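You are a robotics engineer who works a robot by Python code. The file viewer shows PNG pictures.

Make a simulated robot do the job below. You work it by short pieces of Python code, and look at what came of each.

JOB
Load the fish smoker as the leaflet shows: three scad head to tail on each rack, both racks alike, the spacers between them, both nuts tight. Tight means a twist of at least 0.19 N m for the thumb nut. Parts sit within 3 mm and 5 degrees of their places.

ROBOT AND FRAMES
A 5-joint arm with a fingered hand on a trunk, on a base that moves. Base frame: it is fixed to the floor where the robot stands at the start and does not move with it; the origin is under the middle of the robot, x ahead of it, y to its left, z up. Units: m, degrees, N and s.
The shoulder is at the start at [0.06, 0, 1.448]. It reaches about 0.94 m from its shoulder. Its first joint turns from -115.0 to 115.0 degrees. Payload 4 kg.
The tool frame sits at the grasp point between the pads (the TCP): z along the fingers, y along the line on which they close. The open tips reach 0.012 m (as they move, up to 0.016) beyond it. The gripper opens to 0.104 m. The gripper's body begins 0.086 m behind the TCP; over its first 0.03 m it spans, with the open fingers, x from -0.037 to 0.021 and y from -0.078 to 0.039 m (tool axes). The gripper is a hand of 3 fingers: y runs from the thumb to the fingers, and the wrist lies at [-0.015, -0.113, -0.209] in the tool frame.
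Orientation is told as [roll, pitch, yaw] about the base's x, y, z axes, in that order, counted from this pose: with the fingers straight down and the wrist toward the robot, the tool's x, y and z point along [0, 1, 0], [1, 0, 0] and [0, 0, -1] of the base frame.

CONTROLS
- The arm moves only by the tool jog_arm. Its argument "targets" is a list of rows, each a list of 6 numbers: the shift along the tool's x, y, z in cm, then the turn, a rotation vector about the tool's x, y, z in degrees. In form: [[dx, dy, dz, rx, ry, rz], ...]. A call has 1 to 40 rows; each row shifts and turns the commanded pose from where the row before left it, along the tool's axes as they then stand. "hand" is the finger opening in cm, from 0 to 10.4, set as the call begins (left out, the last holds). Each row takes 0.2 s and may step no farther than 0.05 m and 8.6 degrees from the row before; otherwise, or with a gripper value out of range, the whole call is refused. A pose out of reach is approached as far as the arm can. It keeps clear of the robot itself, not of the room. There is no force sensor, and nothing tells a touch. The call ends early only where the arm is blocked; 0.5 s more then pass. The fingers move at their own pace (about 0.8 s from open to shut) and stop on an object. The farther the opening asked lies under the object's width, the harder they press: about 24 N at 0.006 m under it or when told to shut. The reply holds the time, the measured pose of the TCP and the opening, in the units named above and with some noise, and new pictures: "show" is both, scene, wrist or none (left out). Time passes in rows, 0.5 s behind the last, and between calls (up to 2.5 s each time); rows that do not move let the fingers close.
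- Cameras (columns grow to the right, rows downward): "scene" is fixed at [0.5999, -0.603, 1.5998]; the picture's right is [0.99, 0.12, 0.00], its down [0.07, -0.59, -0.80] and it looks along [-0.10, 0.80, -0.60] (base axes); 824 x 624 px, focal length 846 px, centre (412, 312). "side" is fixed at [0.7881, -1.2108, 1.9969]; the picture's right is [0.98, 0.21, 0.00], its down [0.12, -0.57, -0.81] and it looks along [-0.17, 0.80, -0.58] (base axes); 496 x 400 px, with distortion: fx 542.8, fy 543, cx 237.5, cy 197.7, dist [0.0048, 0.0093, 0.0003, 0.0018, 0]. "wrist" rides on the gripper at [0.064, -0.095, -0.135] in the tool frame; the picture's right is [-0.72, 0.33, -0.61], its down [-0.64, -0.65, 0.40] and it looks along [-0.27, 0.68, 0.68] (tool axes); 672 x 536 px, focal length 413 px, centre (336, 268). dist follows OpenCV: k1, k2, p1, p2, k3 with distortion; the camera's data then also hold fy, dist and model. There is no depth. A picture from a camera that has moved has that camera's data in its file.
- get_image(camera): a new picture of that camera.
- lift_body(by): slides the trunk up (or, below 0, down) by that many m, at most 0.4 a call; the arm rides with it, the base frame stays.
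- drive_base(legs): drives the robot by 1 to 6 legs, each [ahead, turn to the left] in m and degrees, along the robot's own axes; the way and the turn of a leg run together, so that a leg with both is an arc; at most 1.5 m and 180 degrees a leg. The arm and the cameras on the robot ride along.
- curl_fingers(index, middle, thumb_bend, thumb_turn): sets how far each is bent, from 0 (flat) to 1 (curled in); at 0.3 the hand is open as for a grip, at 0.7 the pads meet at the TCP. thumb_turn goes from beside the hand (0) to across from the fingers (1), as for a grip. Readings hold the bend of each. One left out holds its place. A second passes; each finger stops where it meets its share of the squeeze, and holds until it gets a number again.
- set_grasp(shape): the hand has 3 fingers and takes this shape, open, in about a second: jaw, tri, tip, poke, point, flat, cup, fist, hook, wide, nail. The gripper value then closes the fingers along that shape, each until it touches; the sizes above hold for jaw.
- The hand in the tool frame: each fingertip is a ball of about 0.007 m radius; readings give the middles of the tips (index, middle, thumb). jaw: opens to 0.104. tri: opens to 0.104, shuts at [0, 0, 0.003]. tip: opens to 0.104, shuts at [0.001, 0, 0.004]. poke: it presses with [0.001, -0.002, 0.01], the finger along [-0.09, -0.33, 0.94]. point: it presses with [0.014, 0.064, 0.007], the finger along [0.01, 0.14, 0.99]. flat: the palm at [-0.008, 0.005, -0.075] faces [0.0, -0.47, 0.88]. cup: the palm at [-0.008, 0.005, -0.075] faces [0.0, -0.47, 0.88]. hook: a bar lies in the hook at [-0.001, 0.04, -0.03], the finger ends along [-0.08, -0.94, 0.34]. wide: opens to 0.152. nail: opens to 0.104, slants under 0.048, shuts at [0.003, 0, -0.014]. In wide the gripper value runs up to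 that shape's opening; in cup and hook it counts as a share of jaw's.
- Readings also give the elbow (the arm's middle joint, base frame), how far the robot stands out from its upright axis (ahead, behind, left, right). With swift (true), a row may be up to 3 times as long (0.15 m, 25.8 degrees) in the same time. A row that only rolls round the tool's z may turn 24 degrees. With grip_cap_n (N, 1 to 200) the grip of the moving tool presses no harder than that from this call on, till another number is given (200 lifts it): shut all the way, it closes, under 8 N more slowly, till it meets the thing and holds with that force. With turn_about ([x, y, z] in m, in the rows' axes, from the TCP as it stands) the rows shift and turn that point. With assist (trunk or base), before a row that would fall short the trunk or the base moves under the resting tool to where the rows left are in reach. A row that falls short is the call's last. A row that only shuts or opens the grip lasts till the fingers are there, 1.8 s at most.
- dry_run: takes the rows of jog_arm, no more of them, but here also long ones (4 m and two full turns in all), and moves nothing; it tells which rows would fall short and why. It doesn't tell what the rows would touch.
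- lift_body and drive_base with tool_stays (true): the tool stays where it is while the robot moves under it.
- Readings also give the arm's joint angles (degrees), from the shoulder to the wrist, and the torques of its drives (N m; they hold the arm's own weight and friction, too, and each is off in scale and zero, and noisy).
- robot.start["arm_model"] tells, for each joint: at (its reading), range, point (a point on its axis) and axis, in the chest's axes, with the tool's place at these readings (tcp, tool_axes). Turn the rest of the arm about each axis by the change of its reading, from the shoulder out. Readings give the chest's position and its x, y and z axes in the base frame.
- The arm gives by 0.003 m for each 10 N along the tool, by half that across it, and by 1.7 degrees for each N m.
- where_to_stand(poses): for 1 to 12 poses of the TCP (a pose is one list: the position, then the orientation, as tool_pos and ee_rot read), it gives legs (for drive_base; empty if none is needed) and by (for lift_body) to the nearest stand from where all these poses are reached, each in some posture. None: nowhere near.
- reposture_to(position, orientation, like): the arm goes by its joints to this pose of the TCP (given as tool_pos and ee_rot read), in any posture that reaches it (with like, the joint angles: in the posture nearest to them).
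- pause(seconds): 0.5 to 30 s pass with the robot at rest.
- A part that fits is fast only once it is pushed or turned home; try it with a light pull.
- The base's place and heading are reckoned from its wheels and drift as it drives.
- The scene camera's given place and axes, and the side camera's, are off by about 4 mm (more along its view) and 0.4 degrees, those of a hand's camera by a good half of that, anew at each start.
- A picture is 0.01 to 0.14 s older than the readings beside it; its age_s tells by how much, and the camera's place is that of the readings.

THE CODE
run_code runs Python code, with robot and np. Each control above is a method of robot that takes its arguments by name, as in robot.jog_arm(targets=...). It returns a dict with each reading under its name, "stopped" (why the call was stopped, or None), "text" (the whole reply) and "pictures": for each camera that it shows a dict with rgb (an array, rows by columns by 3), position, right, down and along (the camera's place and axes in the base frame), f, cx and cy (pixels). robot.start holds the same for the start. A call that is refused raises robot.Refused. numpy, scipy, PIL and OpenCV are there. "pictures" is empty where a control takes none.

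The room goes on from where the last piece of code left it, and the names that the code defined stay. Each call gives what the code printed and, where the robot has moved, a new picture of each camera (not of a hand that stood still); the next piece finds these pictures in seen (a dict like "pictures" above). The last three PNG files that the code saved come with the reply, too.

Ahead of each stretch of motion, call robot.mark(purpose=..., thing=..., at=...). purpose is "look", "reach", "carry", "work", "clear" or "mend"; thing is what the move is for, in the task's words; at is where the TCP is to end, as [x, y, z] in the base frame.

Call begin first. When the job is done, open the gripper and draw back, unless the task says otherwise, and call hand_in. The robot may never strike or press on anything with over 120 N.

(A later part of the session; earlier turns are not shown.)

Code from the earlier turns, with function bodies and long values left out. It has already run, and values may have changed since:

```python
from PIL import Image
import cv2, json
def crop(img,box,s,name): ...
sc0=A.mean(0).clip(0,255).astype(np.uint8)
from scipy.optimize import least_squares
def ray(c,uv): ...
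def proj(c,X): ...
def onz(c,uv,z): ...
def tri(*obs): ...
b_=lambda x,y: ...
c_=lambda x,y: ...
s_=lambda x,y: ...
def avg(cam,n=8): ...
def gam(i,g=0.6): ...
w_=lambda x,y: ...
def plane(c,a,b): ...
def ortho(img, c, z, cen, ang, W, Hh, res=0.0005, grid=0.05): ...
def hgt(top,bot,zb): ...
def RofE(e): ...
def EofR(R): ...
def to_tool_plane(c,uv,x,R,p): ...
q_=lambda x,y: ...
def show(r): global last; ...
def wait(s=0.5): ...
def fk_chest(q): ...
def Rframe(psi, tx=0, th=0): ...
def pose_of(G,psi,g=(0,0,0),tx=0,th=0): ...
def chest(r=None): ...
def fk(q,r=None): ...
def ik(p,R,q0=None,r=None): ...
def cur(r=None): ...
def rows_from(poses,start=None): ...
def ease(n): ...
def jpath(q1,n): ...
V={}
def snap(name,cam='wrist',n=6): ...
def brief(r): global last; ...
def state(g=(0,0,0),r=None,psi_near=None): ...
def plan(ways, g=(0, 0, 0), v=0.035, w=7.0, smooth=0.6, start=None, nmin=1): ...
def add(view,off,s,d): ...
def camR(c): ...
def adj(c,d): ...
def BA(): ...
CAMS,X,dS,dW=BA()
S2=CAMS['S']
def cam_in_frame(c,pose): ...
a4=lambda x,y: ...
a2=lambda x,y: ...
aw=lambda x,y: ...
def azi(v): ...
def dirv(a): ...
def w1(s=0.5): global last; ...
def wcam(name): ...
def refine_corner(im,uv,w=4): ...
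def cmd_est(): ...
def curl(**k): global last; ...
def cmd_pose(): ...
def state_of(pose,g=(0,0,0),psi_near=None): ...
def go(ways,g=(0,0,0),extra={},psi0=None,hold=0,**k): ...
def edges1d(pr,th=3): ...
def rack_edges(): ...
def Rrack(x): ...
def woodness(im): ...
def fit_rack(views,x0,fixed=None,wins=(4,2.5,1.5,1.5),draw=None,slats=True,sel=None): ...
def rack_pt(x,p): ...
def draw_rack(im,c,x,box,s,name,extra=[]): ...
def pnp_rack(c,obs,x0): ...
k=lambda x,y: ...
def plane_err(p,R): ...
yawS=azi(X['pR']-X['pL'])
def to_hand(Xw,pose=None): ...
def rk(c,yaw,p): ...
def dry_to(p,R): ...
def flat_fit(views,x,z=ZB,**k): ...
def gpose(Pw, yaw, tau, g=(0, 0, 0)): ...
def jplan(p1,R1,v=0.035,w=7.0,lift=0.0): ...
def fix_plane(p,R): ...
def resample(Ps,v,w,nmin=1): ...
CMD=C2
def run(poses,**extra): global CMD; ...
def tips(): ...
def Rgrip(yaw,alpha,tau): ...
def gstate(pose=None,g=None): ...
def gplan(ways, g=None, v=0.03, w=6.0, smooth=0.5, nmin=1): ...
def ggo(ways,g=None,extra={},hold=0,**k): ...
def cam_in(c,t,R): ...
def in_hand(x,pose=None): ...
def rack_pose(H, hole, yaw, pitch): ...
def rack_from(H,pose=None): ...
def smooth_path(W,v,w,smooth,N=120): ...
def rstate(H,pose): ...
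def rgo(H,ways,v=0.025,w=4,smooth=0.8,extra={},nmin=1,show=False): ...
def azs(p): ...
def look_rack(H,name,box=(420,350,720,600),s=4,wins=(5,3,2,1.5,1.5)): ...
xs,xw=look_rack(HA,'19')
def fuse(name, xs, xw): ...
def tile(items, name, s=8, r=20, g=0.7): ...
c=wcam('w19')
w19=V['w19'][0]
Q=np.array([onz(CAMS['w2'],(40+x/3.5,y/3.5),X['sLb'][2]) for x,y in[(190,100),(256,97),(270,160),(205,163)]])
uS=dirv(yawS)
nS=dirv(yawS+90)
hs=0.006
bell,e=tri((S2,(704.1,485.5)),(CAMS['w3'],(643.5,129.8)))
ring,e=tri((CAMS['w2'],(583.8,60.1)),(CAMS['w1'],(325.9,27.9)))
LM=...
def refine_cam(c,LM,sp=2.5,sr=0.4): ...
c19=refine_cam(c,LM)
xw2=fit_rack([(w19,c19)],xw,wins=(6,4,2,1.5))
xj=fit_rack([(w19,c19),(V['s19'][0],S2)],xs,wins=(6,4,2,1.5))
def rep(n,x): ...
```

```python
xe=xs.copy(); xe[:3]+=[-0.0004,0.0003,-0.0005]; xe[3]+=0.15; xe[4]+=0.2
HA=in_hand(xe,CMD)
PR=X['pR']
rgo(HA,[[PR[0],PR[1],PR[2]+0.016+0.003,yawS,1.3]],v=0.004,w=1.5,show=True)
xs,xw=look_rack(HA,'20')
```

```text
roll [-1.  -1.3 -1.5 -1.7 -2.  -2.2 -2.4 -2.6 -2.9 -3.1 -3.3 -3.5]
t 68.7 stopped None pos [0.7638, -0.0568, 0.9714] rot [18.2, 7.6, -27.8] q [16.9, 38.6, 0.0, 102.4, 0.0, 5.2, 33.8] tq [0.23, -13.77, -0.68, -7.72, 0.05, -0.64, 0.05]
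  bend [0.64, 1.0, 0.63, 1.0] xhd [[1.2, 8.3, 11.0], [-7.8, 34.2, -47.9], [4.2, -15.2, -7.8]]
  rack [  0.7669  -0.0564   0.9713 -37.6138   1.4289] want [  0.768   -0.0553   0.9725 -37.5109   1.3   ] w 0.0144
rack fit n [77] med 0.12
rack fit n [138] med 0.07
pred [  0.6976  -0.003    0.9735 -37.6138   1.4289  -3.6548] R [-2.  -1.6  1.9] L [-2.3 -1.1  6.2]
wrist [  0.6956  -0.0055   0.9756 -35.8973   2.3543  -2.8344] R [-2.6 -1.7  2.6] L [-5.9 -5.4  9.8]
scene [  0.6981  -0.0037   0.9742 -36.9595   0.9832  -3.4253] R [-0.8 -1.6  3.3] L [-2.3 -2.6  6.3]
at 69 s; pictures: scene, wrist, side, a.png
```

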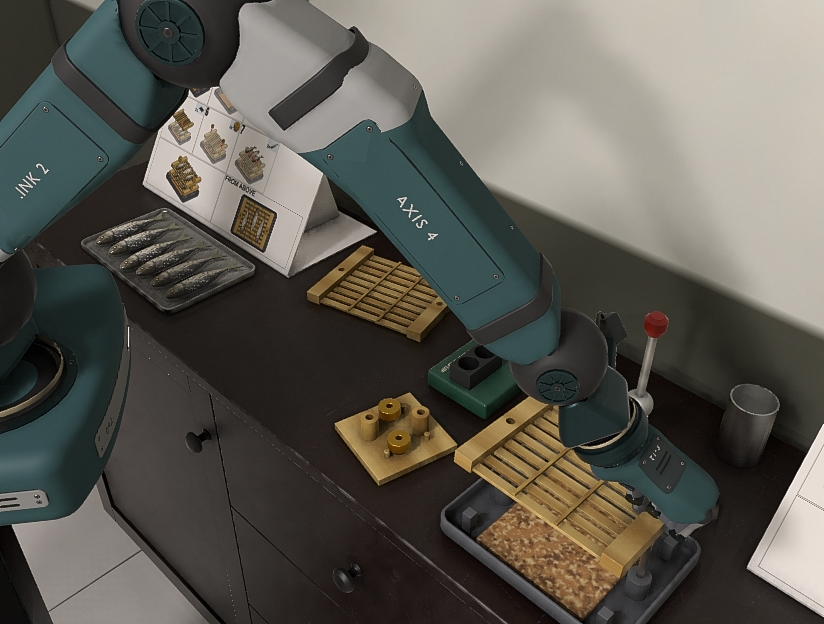

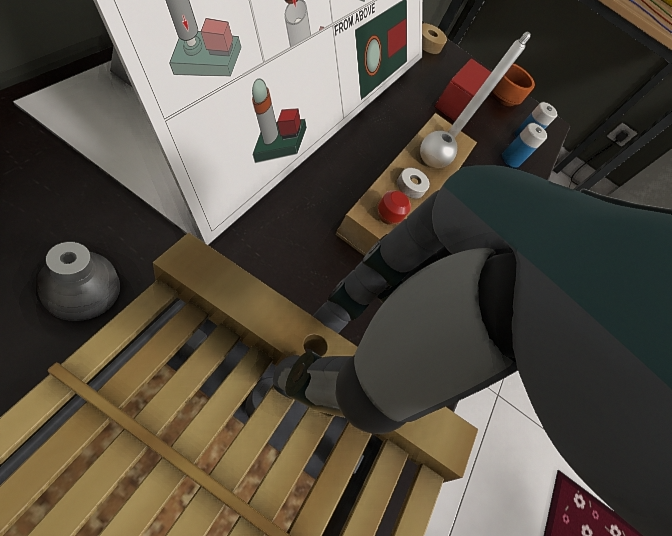

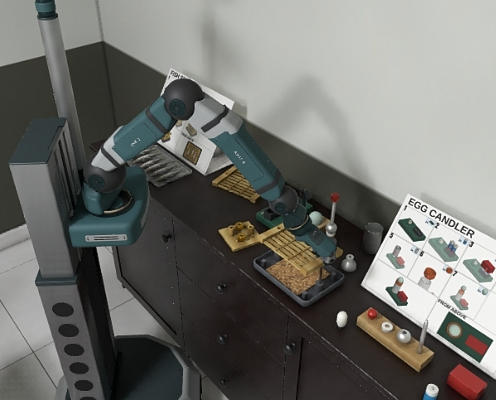

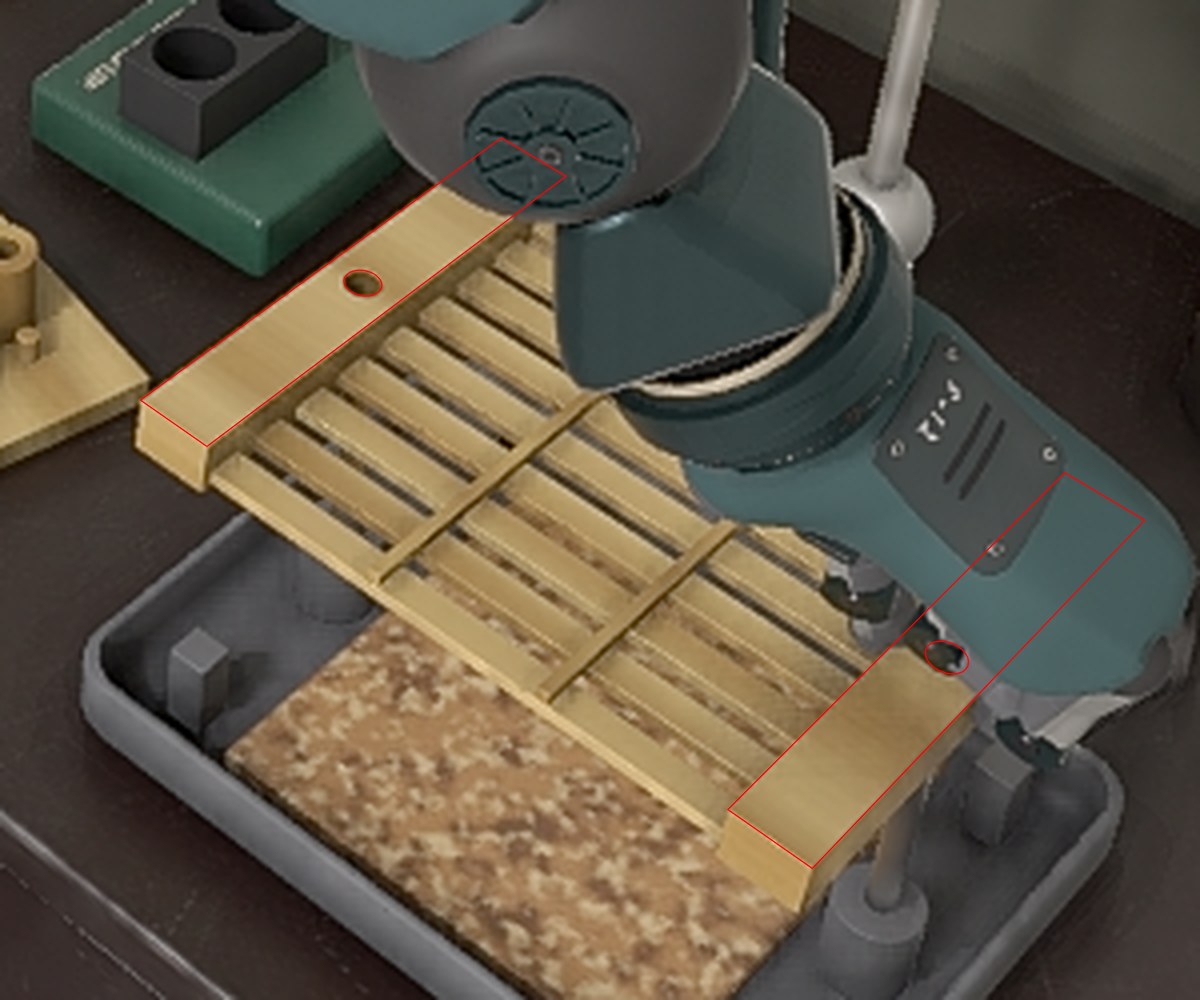

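```python
def correct(xe,H,dz,pitch=None,gain=1.0,**k):
    # shift the command by the measured errors of both holes
    eR=rack_pt(xe,(87.5,0,-16))-X['pR']; eyaw=xe[3]-yawS; s=rstate(H,CMD)
    t=s.copy(); t[:2]-=gain*eR[:2]; t[2]+=dz; t[3]-=gain*eyaw
    if pitch is not None: t[4]+=pitch-xe[4]
    return rgo(H,[t],**k)
def est(xs):
    xe=xs.copy(); xe[:3]+=[-0.0004,0.0003,-0.0005]; xe[3]+=0.1; xe[4]+=0.1; return xe
correct(est(xs),HA,-0.001,v=0.002,w=1,nmin=2)
xs,xw=look_rack(HA,'21')
```

```text
t 69.2 stopped None pos [0.7663, -0.055, 0.97] rot [18.7, 7.4, -28.3] q [16.8, 38.8, 0.0, 102.8, 0.0, 4.2, 34.6] tq [0.24, -14.42, -0.68, -7.66, 0.07, -0.66, -0.04]
  bend [0.64, 1.0, 0.63, 1.0] xhd [[1.2, 8.3, 11.0], [-7.8, 34.2, -47.9], [4.2, -15.2, -7.8]]
  rack [  0.7694  -0.0546   0.9699 -38.1666   1.3166] want [  0.7691  -0.0542   0.9715 -38.1623   1.3   ] w 0.0144
rack fit n [41] med 0.1
rack fit n [24] med 0.38
pred [  0.7006  -0.0006   0.9719 -38.1666   1.3166  -3.132 ] R [0.6 0.3 0.5] L [1.4 2.2 4.5]
wrist [  0.7154  -0.0102   0.9662 -34.4322  15.4481   0.9756] R [ 13.6   0.  -26. ] L [ 12.9 -10.8  20.6]
scene [  0.7164  -0.0166   0.9697 -34.956   13.9487   8.1262] R [ 16.2  -5.9 -20.3] L [ 15.4 -14.8  21.9]
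at 69 s; pictures: scene, wrist, side, a.png
```

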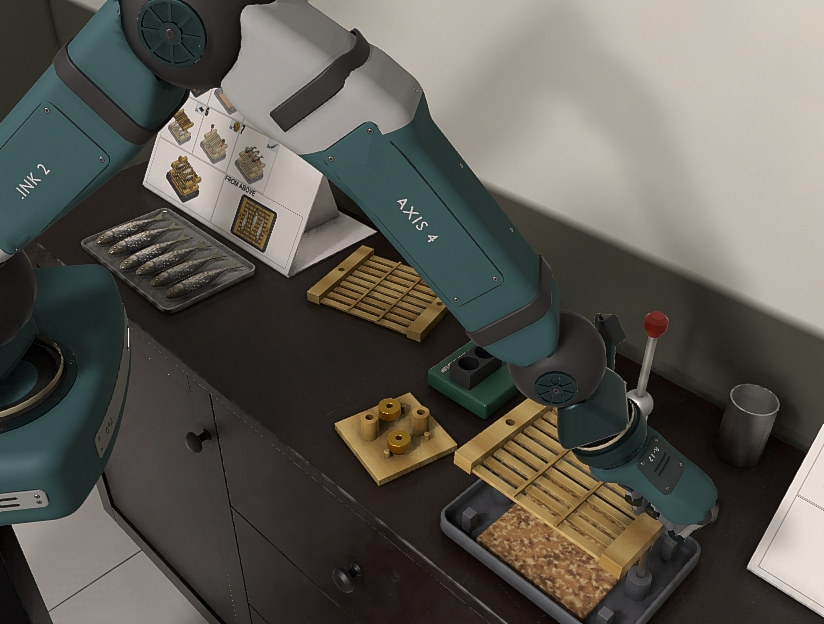

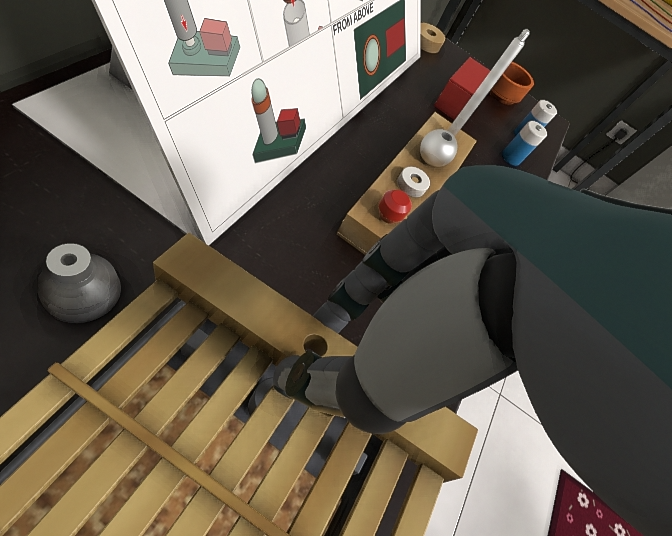

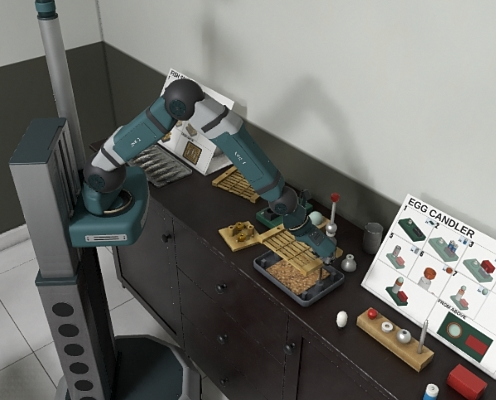

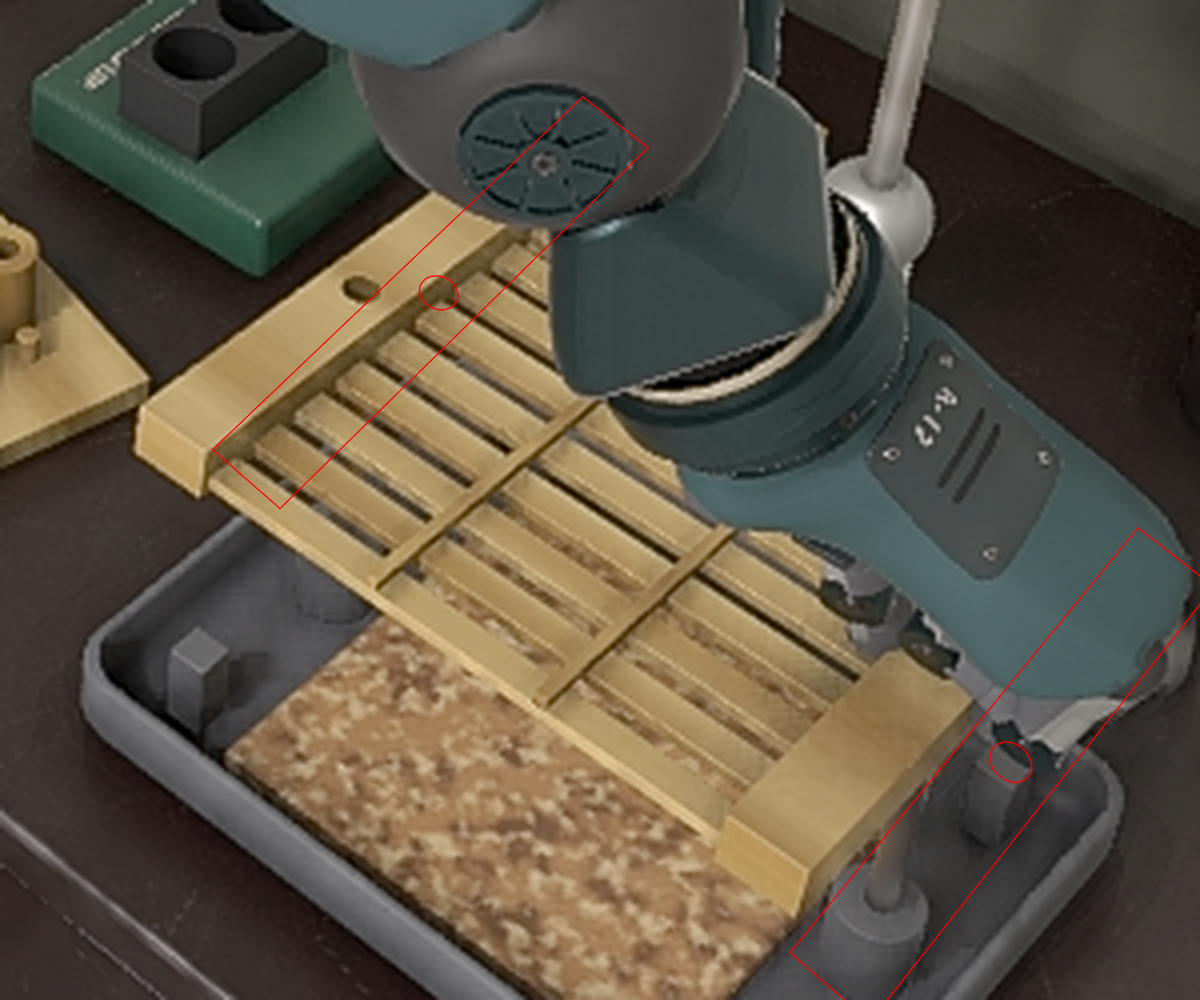

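```python
def look_rack(x0,name,box=(420,350,720,600),s=4,wins=(4,3,2,1.5,1.5),new=True):
    if new: snap('s'+name,'scene');snap('w'+name)
    xs=fit_rack([(V['s'+name][0],S2)],x0,wins=wins); rep('scene',xs)
    draw_rack(V['s'+name][0],S2,xs,box,s,'a.png'); return xs
x20=look_rack(np.array([0.6981,-0.0037,0.9742,-36.96,0.98,-3.4]),'20',new=False)
xs=look_rack(x20,'21',new=False)
```

```text
rack fit n [138] med 0.07
scene [  0.6981  -0.0037   0.9742 -36.9594   0.9835  -3.4252] R [-0.8 -1.6  3.3] L [-2.3 -2.6  6.3]
rack fit n [144] med 0.07
scene [  0.6978  -0.0032   0.972  -36.8967   0.8771  -3.2712] R [-0.9 -1.   1.3] L [-2.5 -2.1  3.9]
at 69 s; pictures: a.png
```

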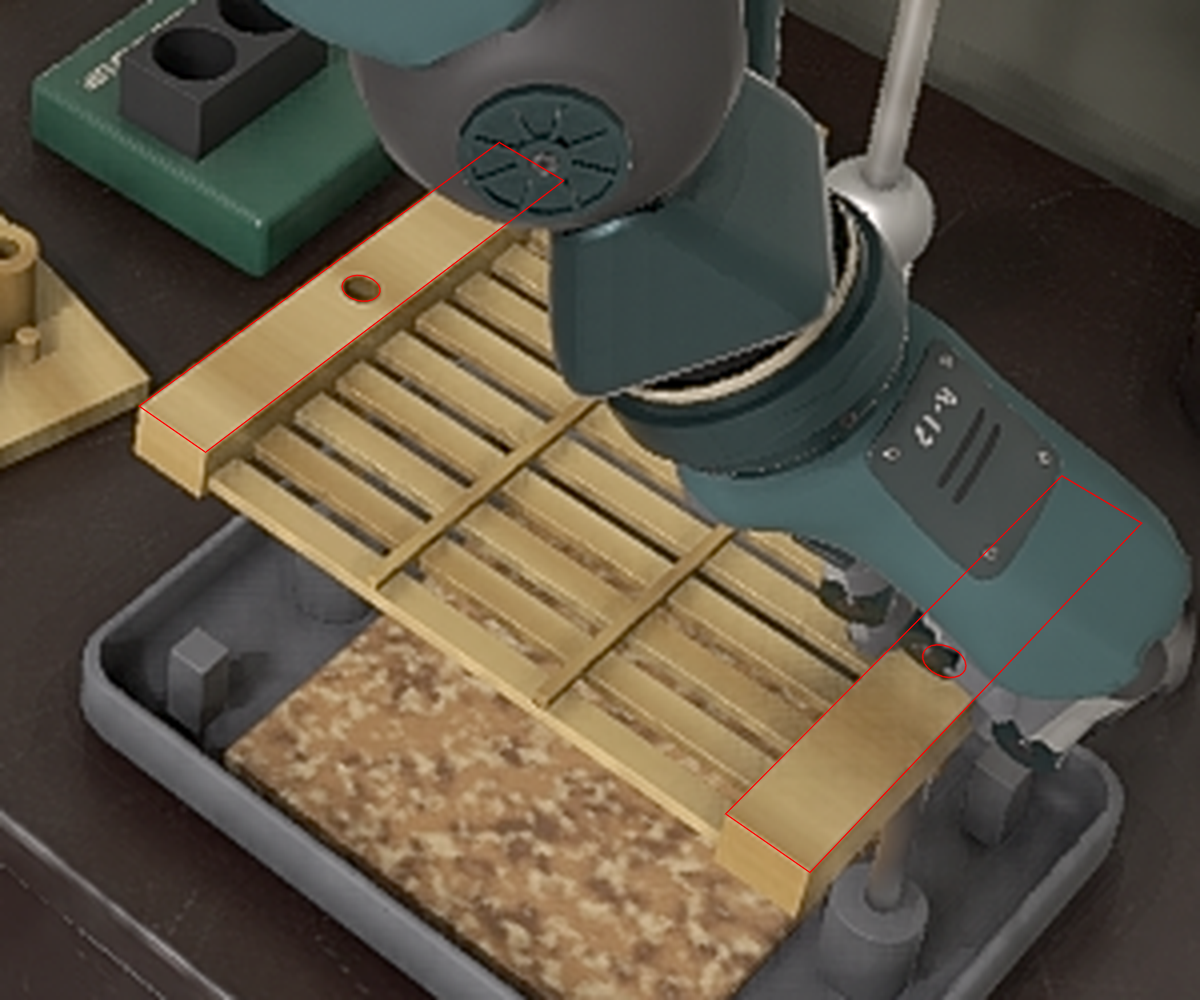

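```python
correct(est(xs),HA,-0.0028,v=0.0015,w=1,nmin=2)
x0=xs.copy(); x0[2]-=0.0028; xs=look_rack(x0,'22')
```

```text
t 70.2 stopped None pos [0.7685, -0.0548, 0.9689] rot [19.1, 7.4, -28.6] q [16.7, 39.2, 0.0, 102.6, 0.0, 4.0, 35.3] tq [0.82, -13.56, -0.9, -7.54, 0.08, -0.72, 0.0]
  bend [0.64, 1.0, 0.63, 1.0] xhd [[1.2, 8.3, 11.0], [-7.8, 34.2, -47.9], [4.2, -15.2, -7.8]]
  rack [  0.7716  -0.0544   0.9688 -38.5089   1.3847] want [  0.7704  -0.0537   0.9687 -38.8764   1.3   ] w 0.0144
rack fit n [143] med 0.07
scene [  0.7001  -0.001    0.9701 -37.6582   0.9428  -2.5989] R [ 0.8  0.4 -0.8] L [0.6 1.1 2.1]
at 70 s; pictures: scene, wrist, side, a.png
```

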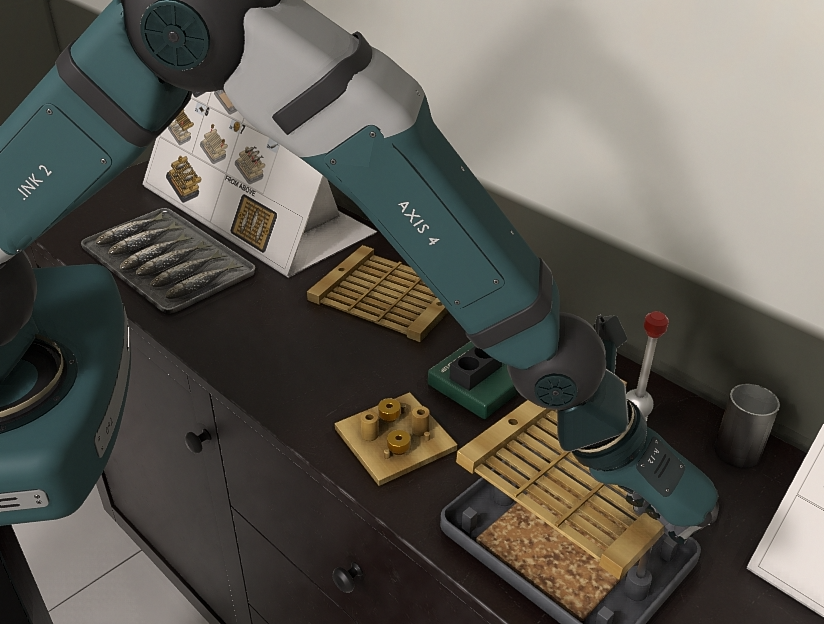

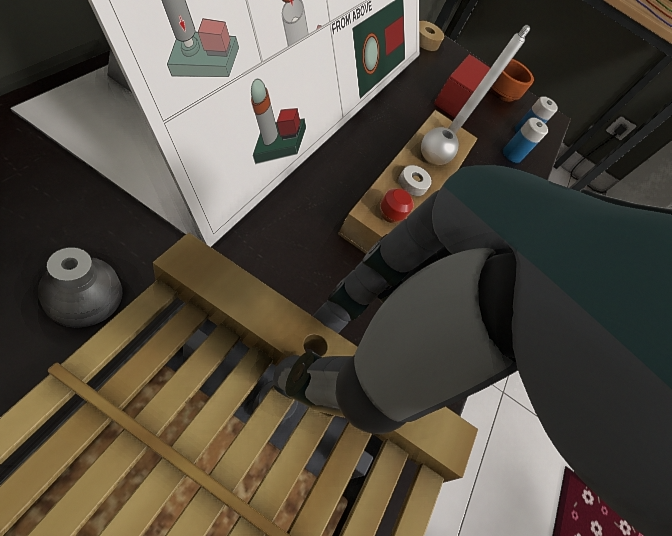

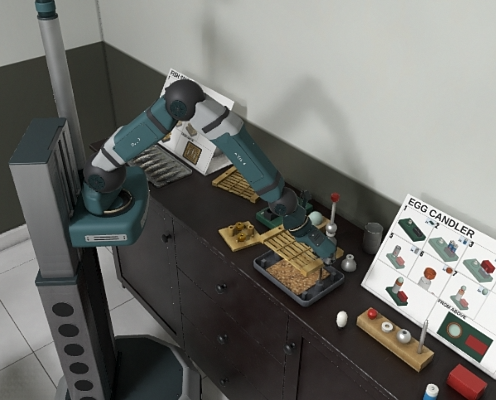

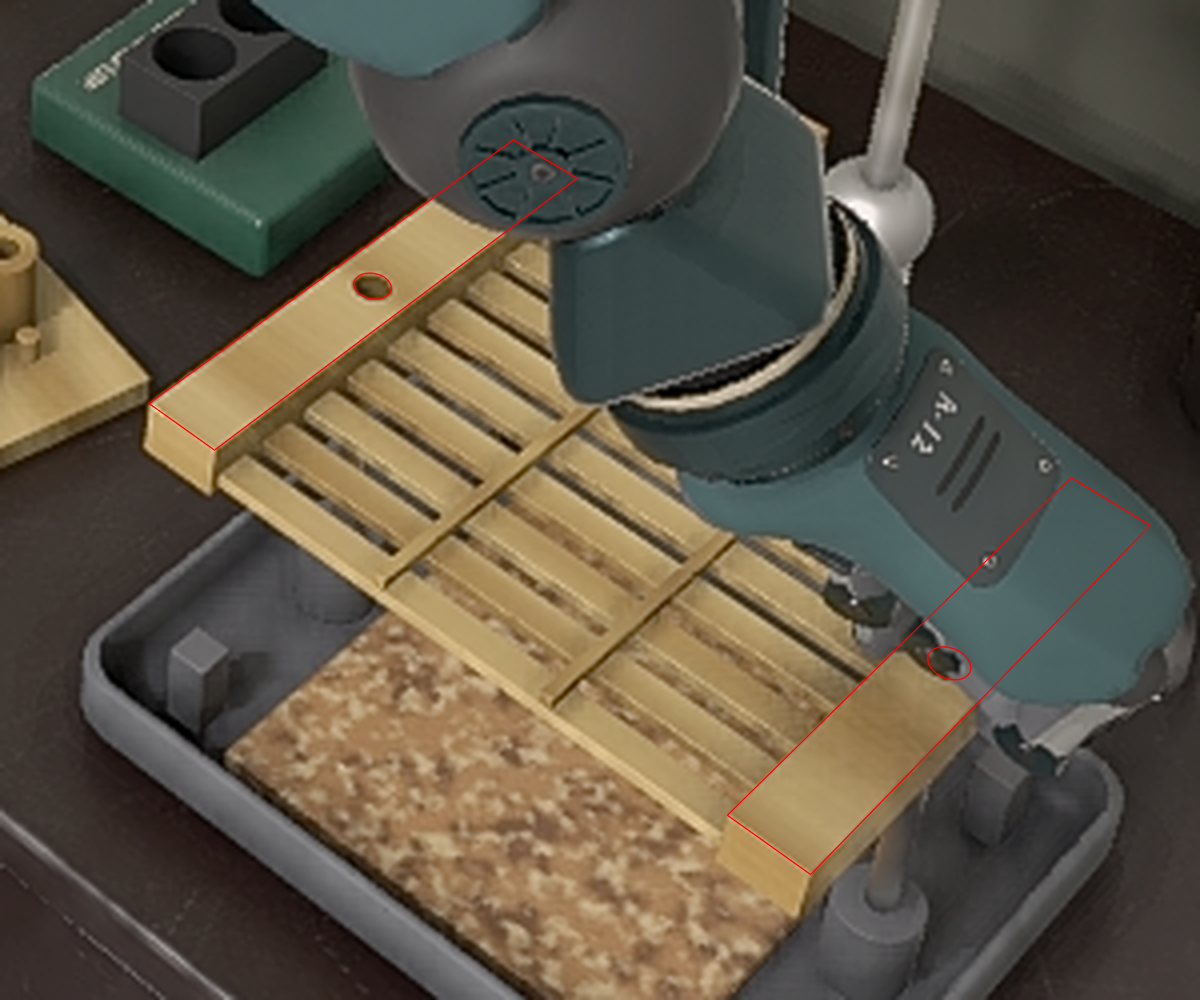

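```python
s=rstate(HA,CMD); s[:2]-=[0.0005,0.0005]; s[2]-=0.009
rgo(HA,[s],v=0.002,w=1)
x0=xs.copy(); x0[2]-=0.009; xs=look_rack(x0,'23')
tile([(V['s23'][0],proj(S2,X['pL'])),(V['w23'][0],(315,345))],'b.png')
```

```text
t 71.7 stopped None pos [0.7677, -0.0542, 0.9585] rot [19.3, 7.4, -28.9] q [16.8, 40.3, 0.0, 102.5, 0.0, 2.8, 35.3] tq [1.08, -13.97, -0.55, -7.96, 0.01, -0.58, 0.03]
  bend [0.64, 1.0, 0.63, 1.0] xhd [[1.2, 8.3, 11.0], [-7.8, 34.2, -47.9], [4.2, -15.2, -7.8]]
  rack [  0.7708  -0.0539   0.9584 -38.8299   1.4189] want [  0.7699  -0.0542   0.9597 -38.8764   1.3   ] w 0.0144
rack fit n [139] med 0.07
scene [  0.6997  -0.0016   0.9608 -37.7294   0.8296  -2.6091] R [ 0.3 -0.3 -9.9] L [ 0.2  0.6 -7.4]
at 72 s; pictures: scene, wrist, side, a.png, b.png
```

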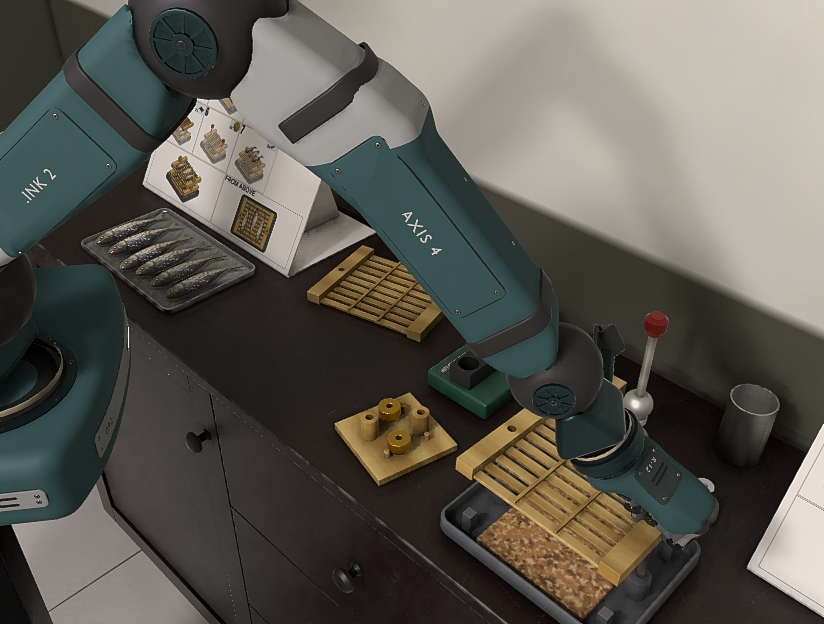

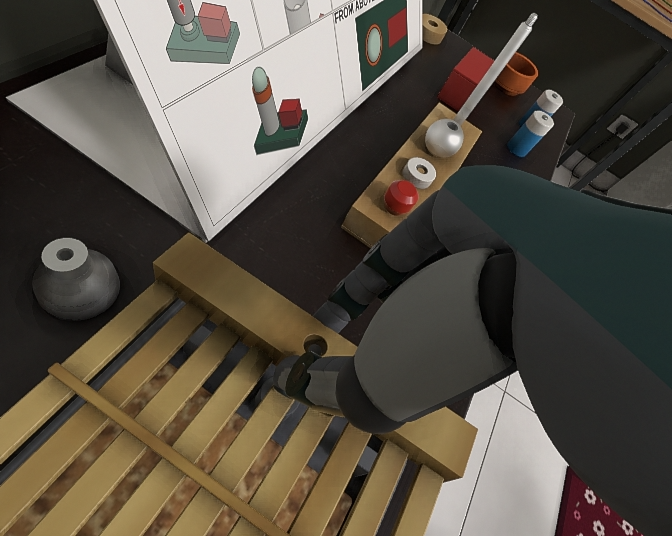

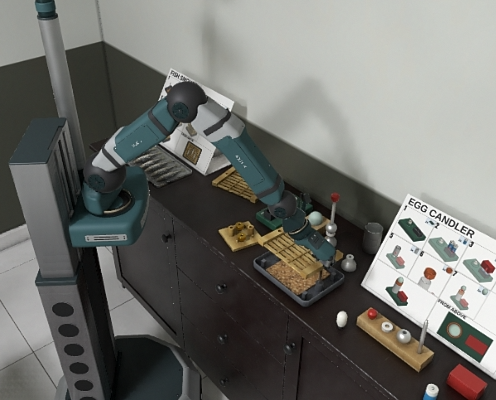

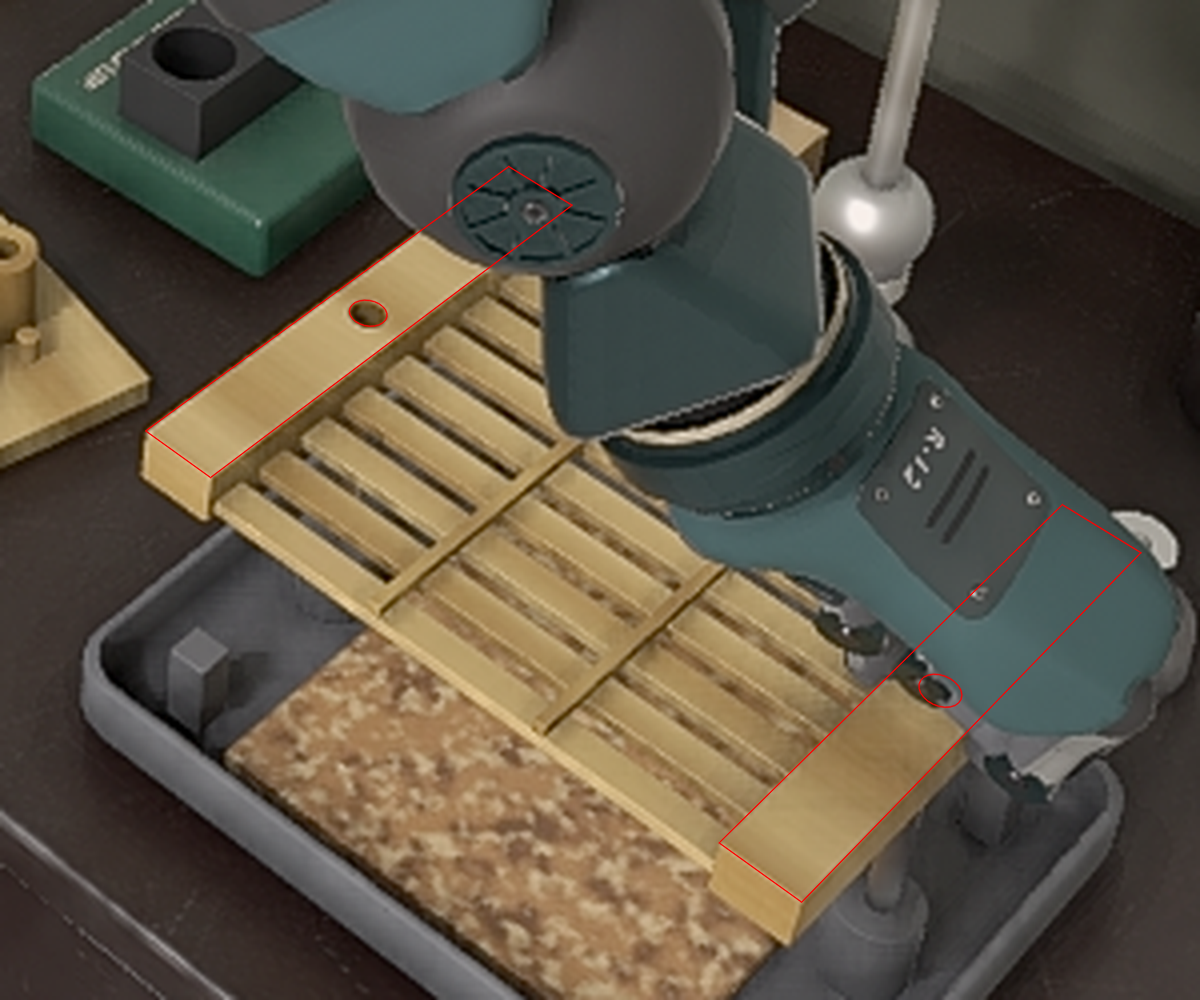

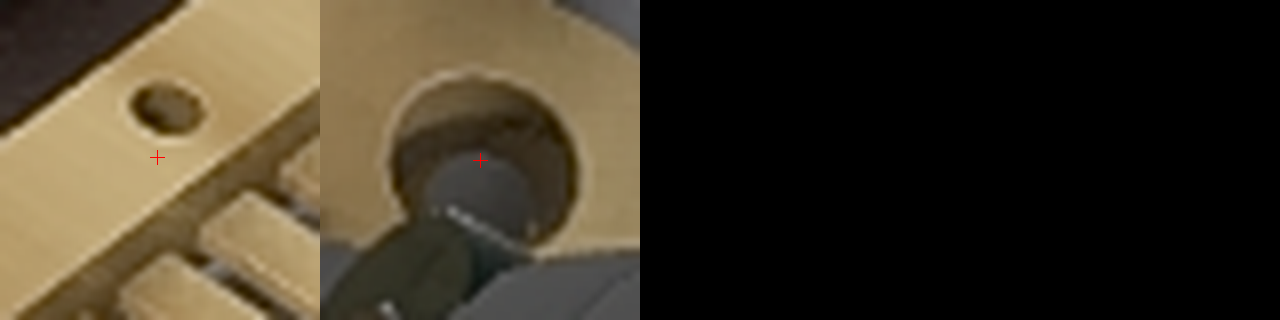

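```python
s=rstate(HA,CMD); s[2]-=0.0645; s[4]-=0.6
robot.mark(purpose='carry',thing='rack',at=list(s[:3]))
rgo(HA,[s],v=0.008,w=1)
x0=xs.copy(); x0[2]-=0.0655; x0[4]=0.2; x0[5]=-1.5; xs=look_rack(x0,'24',box=(420,374,720,624),wins=(5,4,3,2,1.5,1.5))
```

```text
t 74.0 stopped None pos [0.7674, -0.0556, 0.8968] rot [19.6, 6.5, -28.8] q [16.9, 48.3, 0.0, 101.7, 0.0, -5.4, 35.2] tq [1.58, -13.28, -0.59, -5.56, 0.07, -0.57, -0.05]
  bend [0.63, 1.0, 0.63, 1.0] xhd [[-0.7, 9.7, 12.1], [-7.8, 34.2, -47.9], [4.4, -15.2, -7.3]]
  rack [  0.7705  -0.0553   0.8968 -38.7583   0.5838] want [  0.7699  -0.0542   0.8952 -38.8764   0.7   ] w 0.0137
rack fit n [124] med 0.09
scene [  0.6994  -0.0023   0.8975 -37.1374   2.1593   0.0814] R [  0.7   0.6 -75.2] L [ -0.4   0.  -68.6]
at 74 s; pictures: scene, wrist, side, a.png
```

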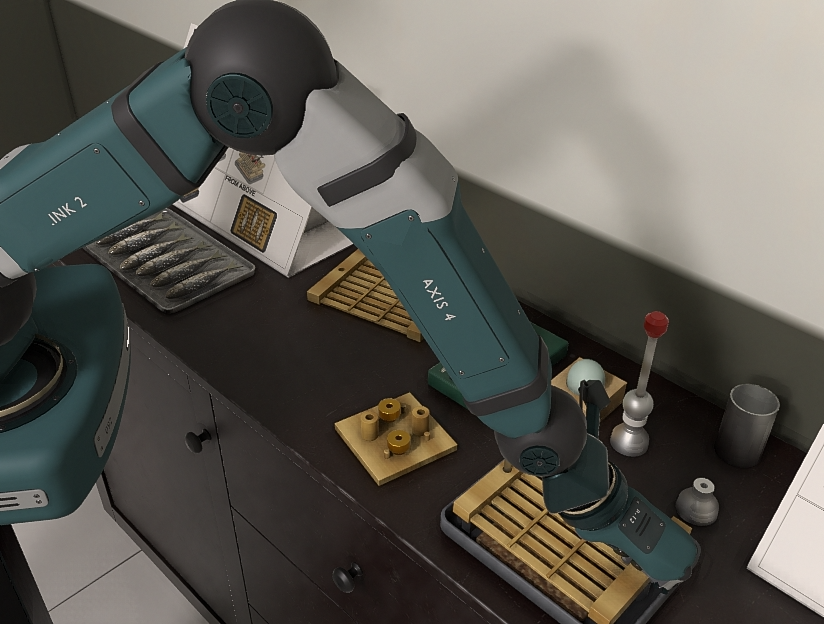

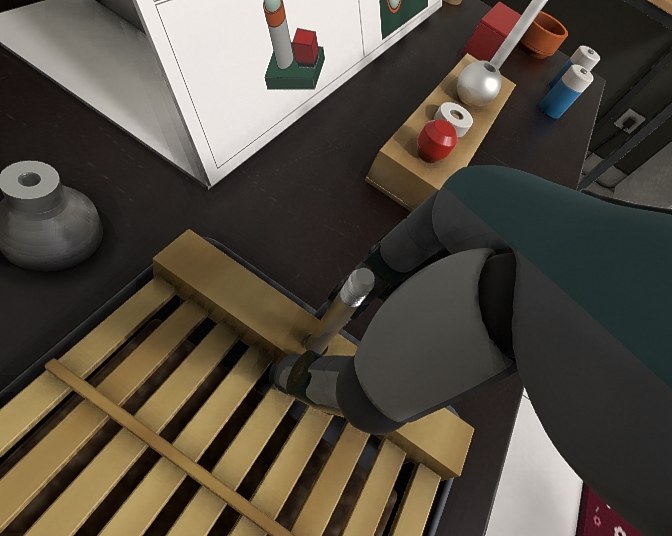

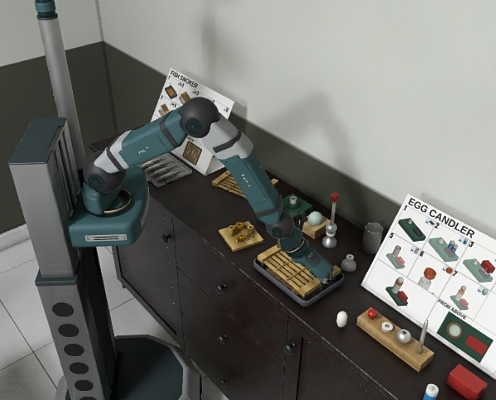

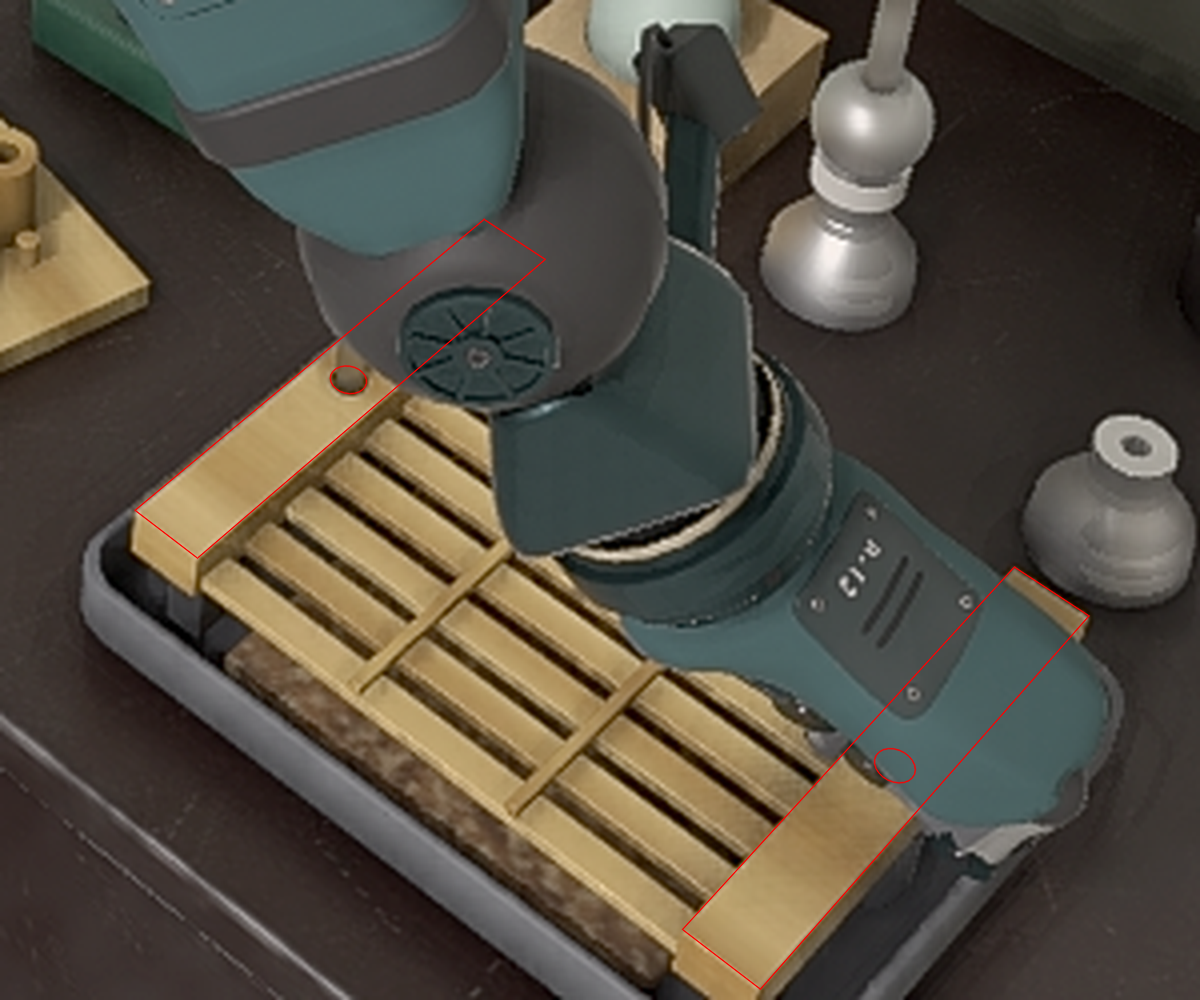

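```python
robot.mark(purpose='clear',thing='rack',at=[0.755,-0.055,0.985])
run([CMD]*2,hand=0,grip_cap_n=3)
s=gstate(CMD)
run([CMD]*2,hand=3.6)
ggo([[s[0],s[1],s[2]+0.03,s[3],s[4]],[s[0]-0.012,s[1],0.985,s[3],s[4]]],v=0.025)
snap('s25','scene');snap('w25')
```

```text
t 74.9 stopped None pos [0.7669, -0.0562, 0.896] rot [19.6, 6.6, -28.9] q [16.9, 48.4, 0.0, 101.6, 0.0, -5.2, 35.3] tq [0.59, -13.62, -0.6, -5.07, 0.06, -0.12, -0.13]
  bend [0.63, 1.0, 0.63, 1.0] xhd [[-0.7, 9.7, 12.1], [-7.8, 34.2, -47.9], [3.3, -16.3, -8.4]]
t 76.4 stopped None pos [0.7655, -0.0548, 0.8946] rot [19.6, 6.7, -28.8] q [16.8, 48.4, 0.0, 101.6, 0.0, -5.2, 35.3] tq [0.26, -14.71, -0.58, -6.14, 0.05, -0.66, -0.02]
  bend [0.55, 0.93, 0.56, 1.0] xhd [[1.0, 18.6, 19.0], [-9.0, 26.0, -40.8], [0.5, -23.5, -14.5]]
t 77.6 stopped None pos [0.7564, -0.0566, 0.9901] rot [19.6, 6.6, -28.8] q [16.9, 35.2, 0.0, 106.2, 0.0, 3.3, 35.3] tq [0.17, -12.78, -0.37, -7.49, 0.05, -0.54, -0.05]
  bend [0.55, 0.93, 0.56, 1.0] xhd [[1.0, 18.6, 19.0], [-9.0, 26.0, -40.8], [0.5, -23.5, -14.5]]
  off 3.2 0.15 cmd moved by [ 0.5 -0.6 -0.6]
  gstate [  0.7558  -0.0552   0.9867 -28.8      6.6     19.6   ] want [  0.7542  -0.0531   0.985  -28.9063   6.5983  19.6929] w 0.0357
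at 78 s; pictures: scene, wrist, side
```

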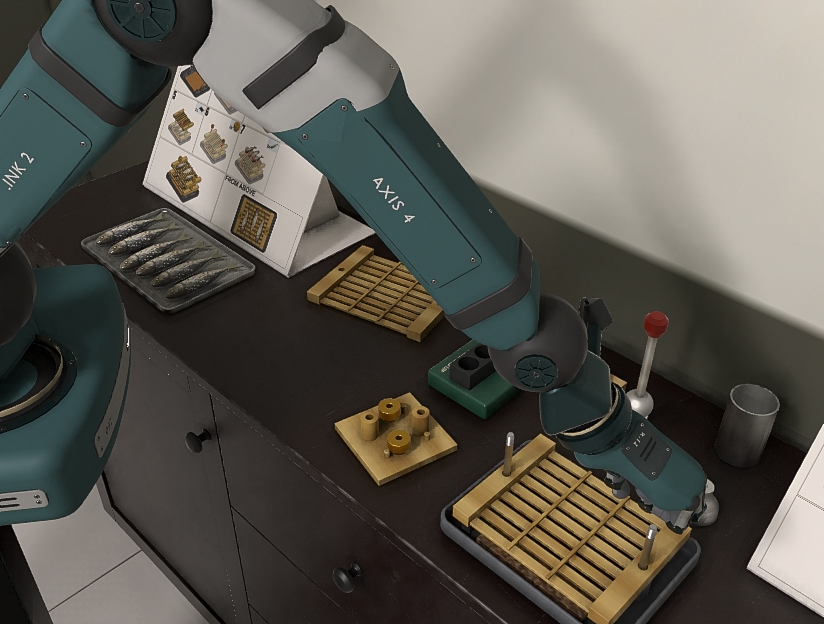

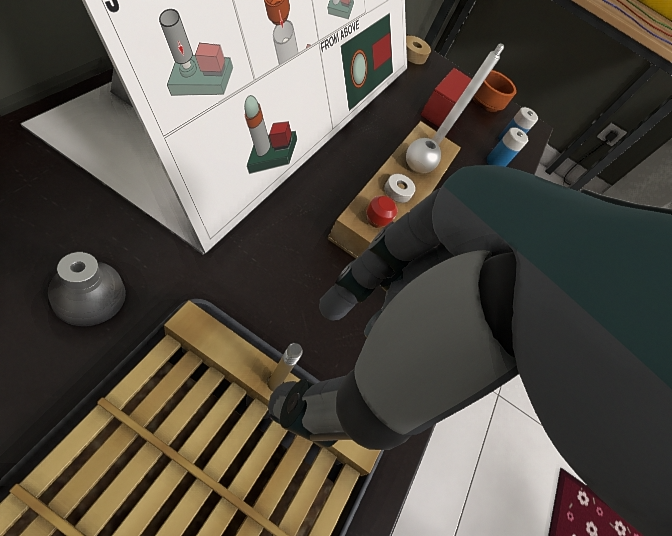

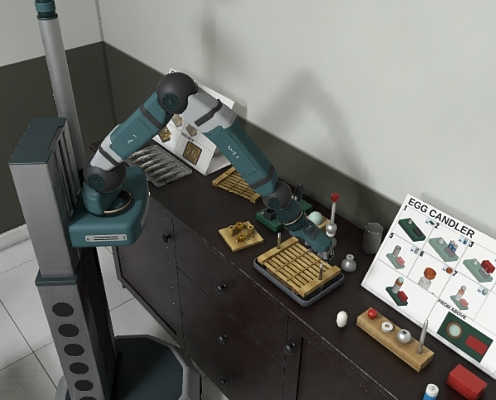

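```python
gL=np.array([0.024,-0.002,-0.004])
robot.mark(purpose='reach',thing='scad',at=[0.158,0.405,0.86])
curl(index=0.735,middle=1.0,thumb_bend=0.69,thumb_turn=0.55)
p1,R1=pose_of([0.176,0.391,0.945],50,gL)
poses,q1=jplan(p1,R1,v=0.042,w=7.5,lift=0.02); print(len(poses),q1)
run(poses); snap('w26');snap('s26','scene')
xR1=fit_rack([(V['s26'][0],S2)],[*((X['pL']+X['pR'])/2)[:2],0.894,yawS,0,0]); rep('rack1',xR1)
```

```text
curl {'index': 0.735, 'middle': 1.0, 'thumb_bend': 0.69, 'thumb_turn': 0.55} 
 78.9 [0.59, 0.96, 0.61, 0.99] [[3.5, 14.1, 14.8], [-9.9, 28.1, -45.3], [3.6, -21.0, -10.7]] 0.0288 None
18 [-65.7921  36.8947   0.     106.5489   0.      36.5597  31.4992]
t 83.3 stopped None pos [0.194, 0.3764, 0.9403] rot [0.1, 37.0, 50.0] q [-65.8, 37.1, 0.0, 106.2, 0.0, 36.7, 31.5] tq [0.78, -12.58, -0.58, -6.62, 0.05, -0.14, -0.06]
  bend [0.72, 1.0, 0.68, 0.98] xhd [[6.7, 0.9, 1.6], [-10.1, 28.8, -49.8], [6.6, -10.7, -4.1]]
rack fit n [224] med 0.07
rack1 [  0.699   -0.0027   0.8945 -37.4723  -0.1996   0.1523] R [  0.6  -0.6 -74.7] L [  0.1  -0.3 -75.3]
at 83 s; pictures: scene, wrist, side
```

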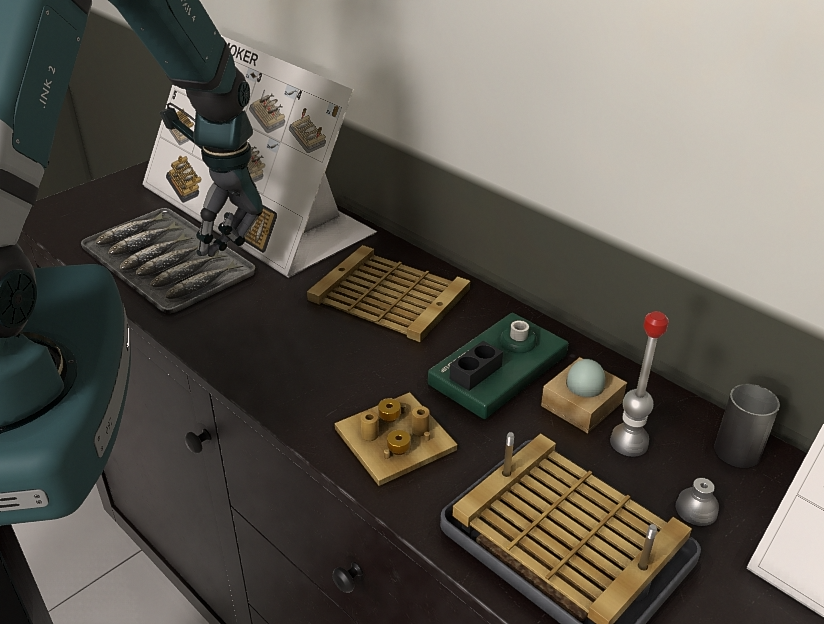

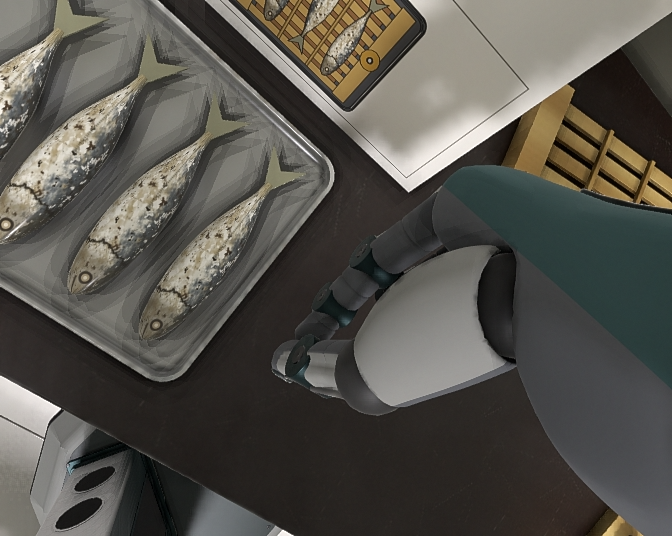

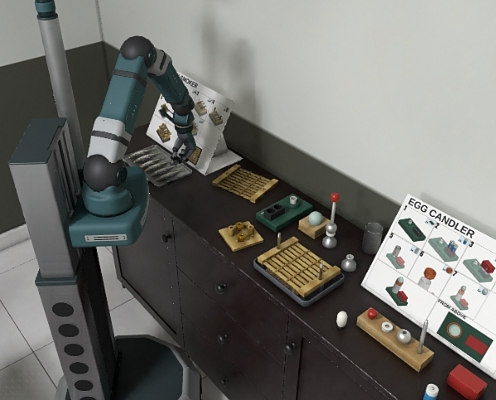

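```python
c=wcam('w26'); im=V['w26'][0]
o,f=ortho(im,c,0.859,(0.095,0.465),-38,0.22,0.18,res=0.00018); Image.fromarray(gam(o,.8)).save('a.png')
crop(gam(im,.8),(230,0,440,120),6,'b.png')
o,f2=ortho(sc0,S2,0.859,(0.095,0.465),-38,0.22,0.18,res=0.00018); Image.fromarray(gam(o,.7)).save('c.png')
```

```text
at 83 s; pictures: a.png, b.png, c.png
```

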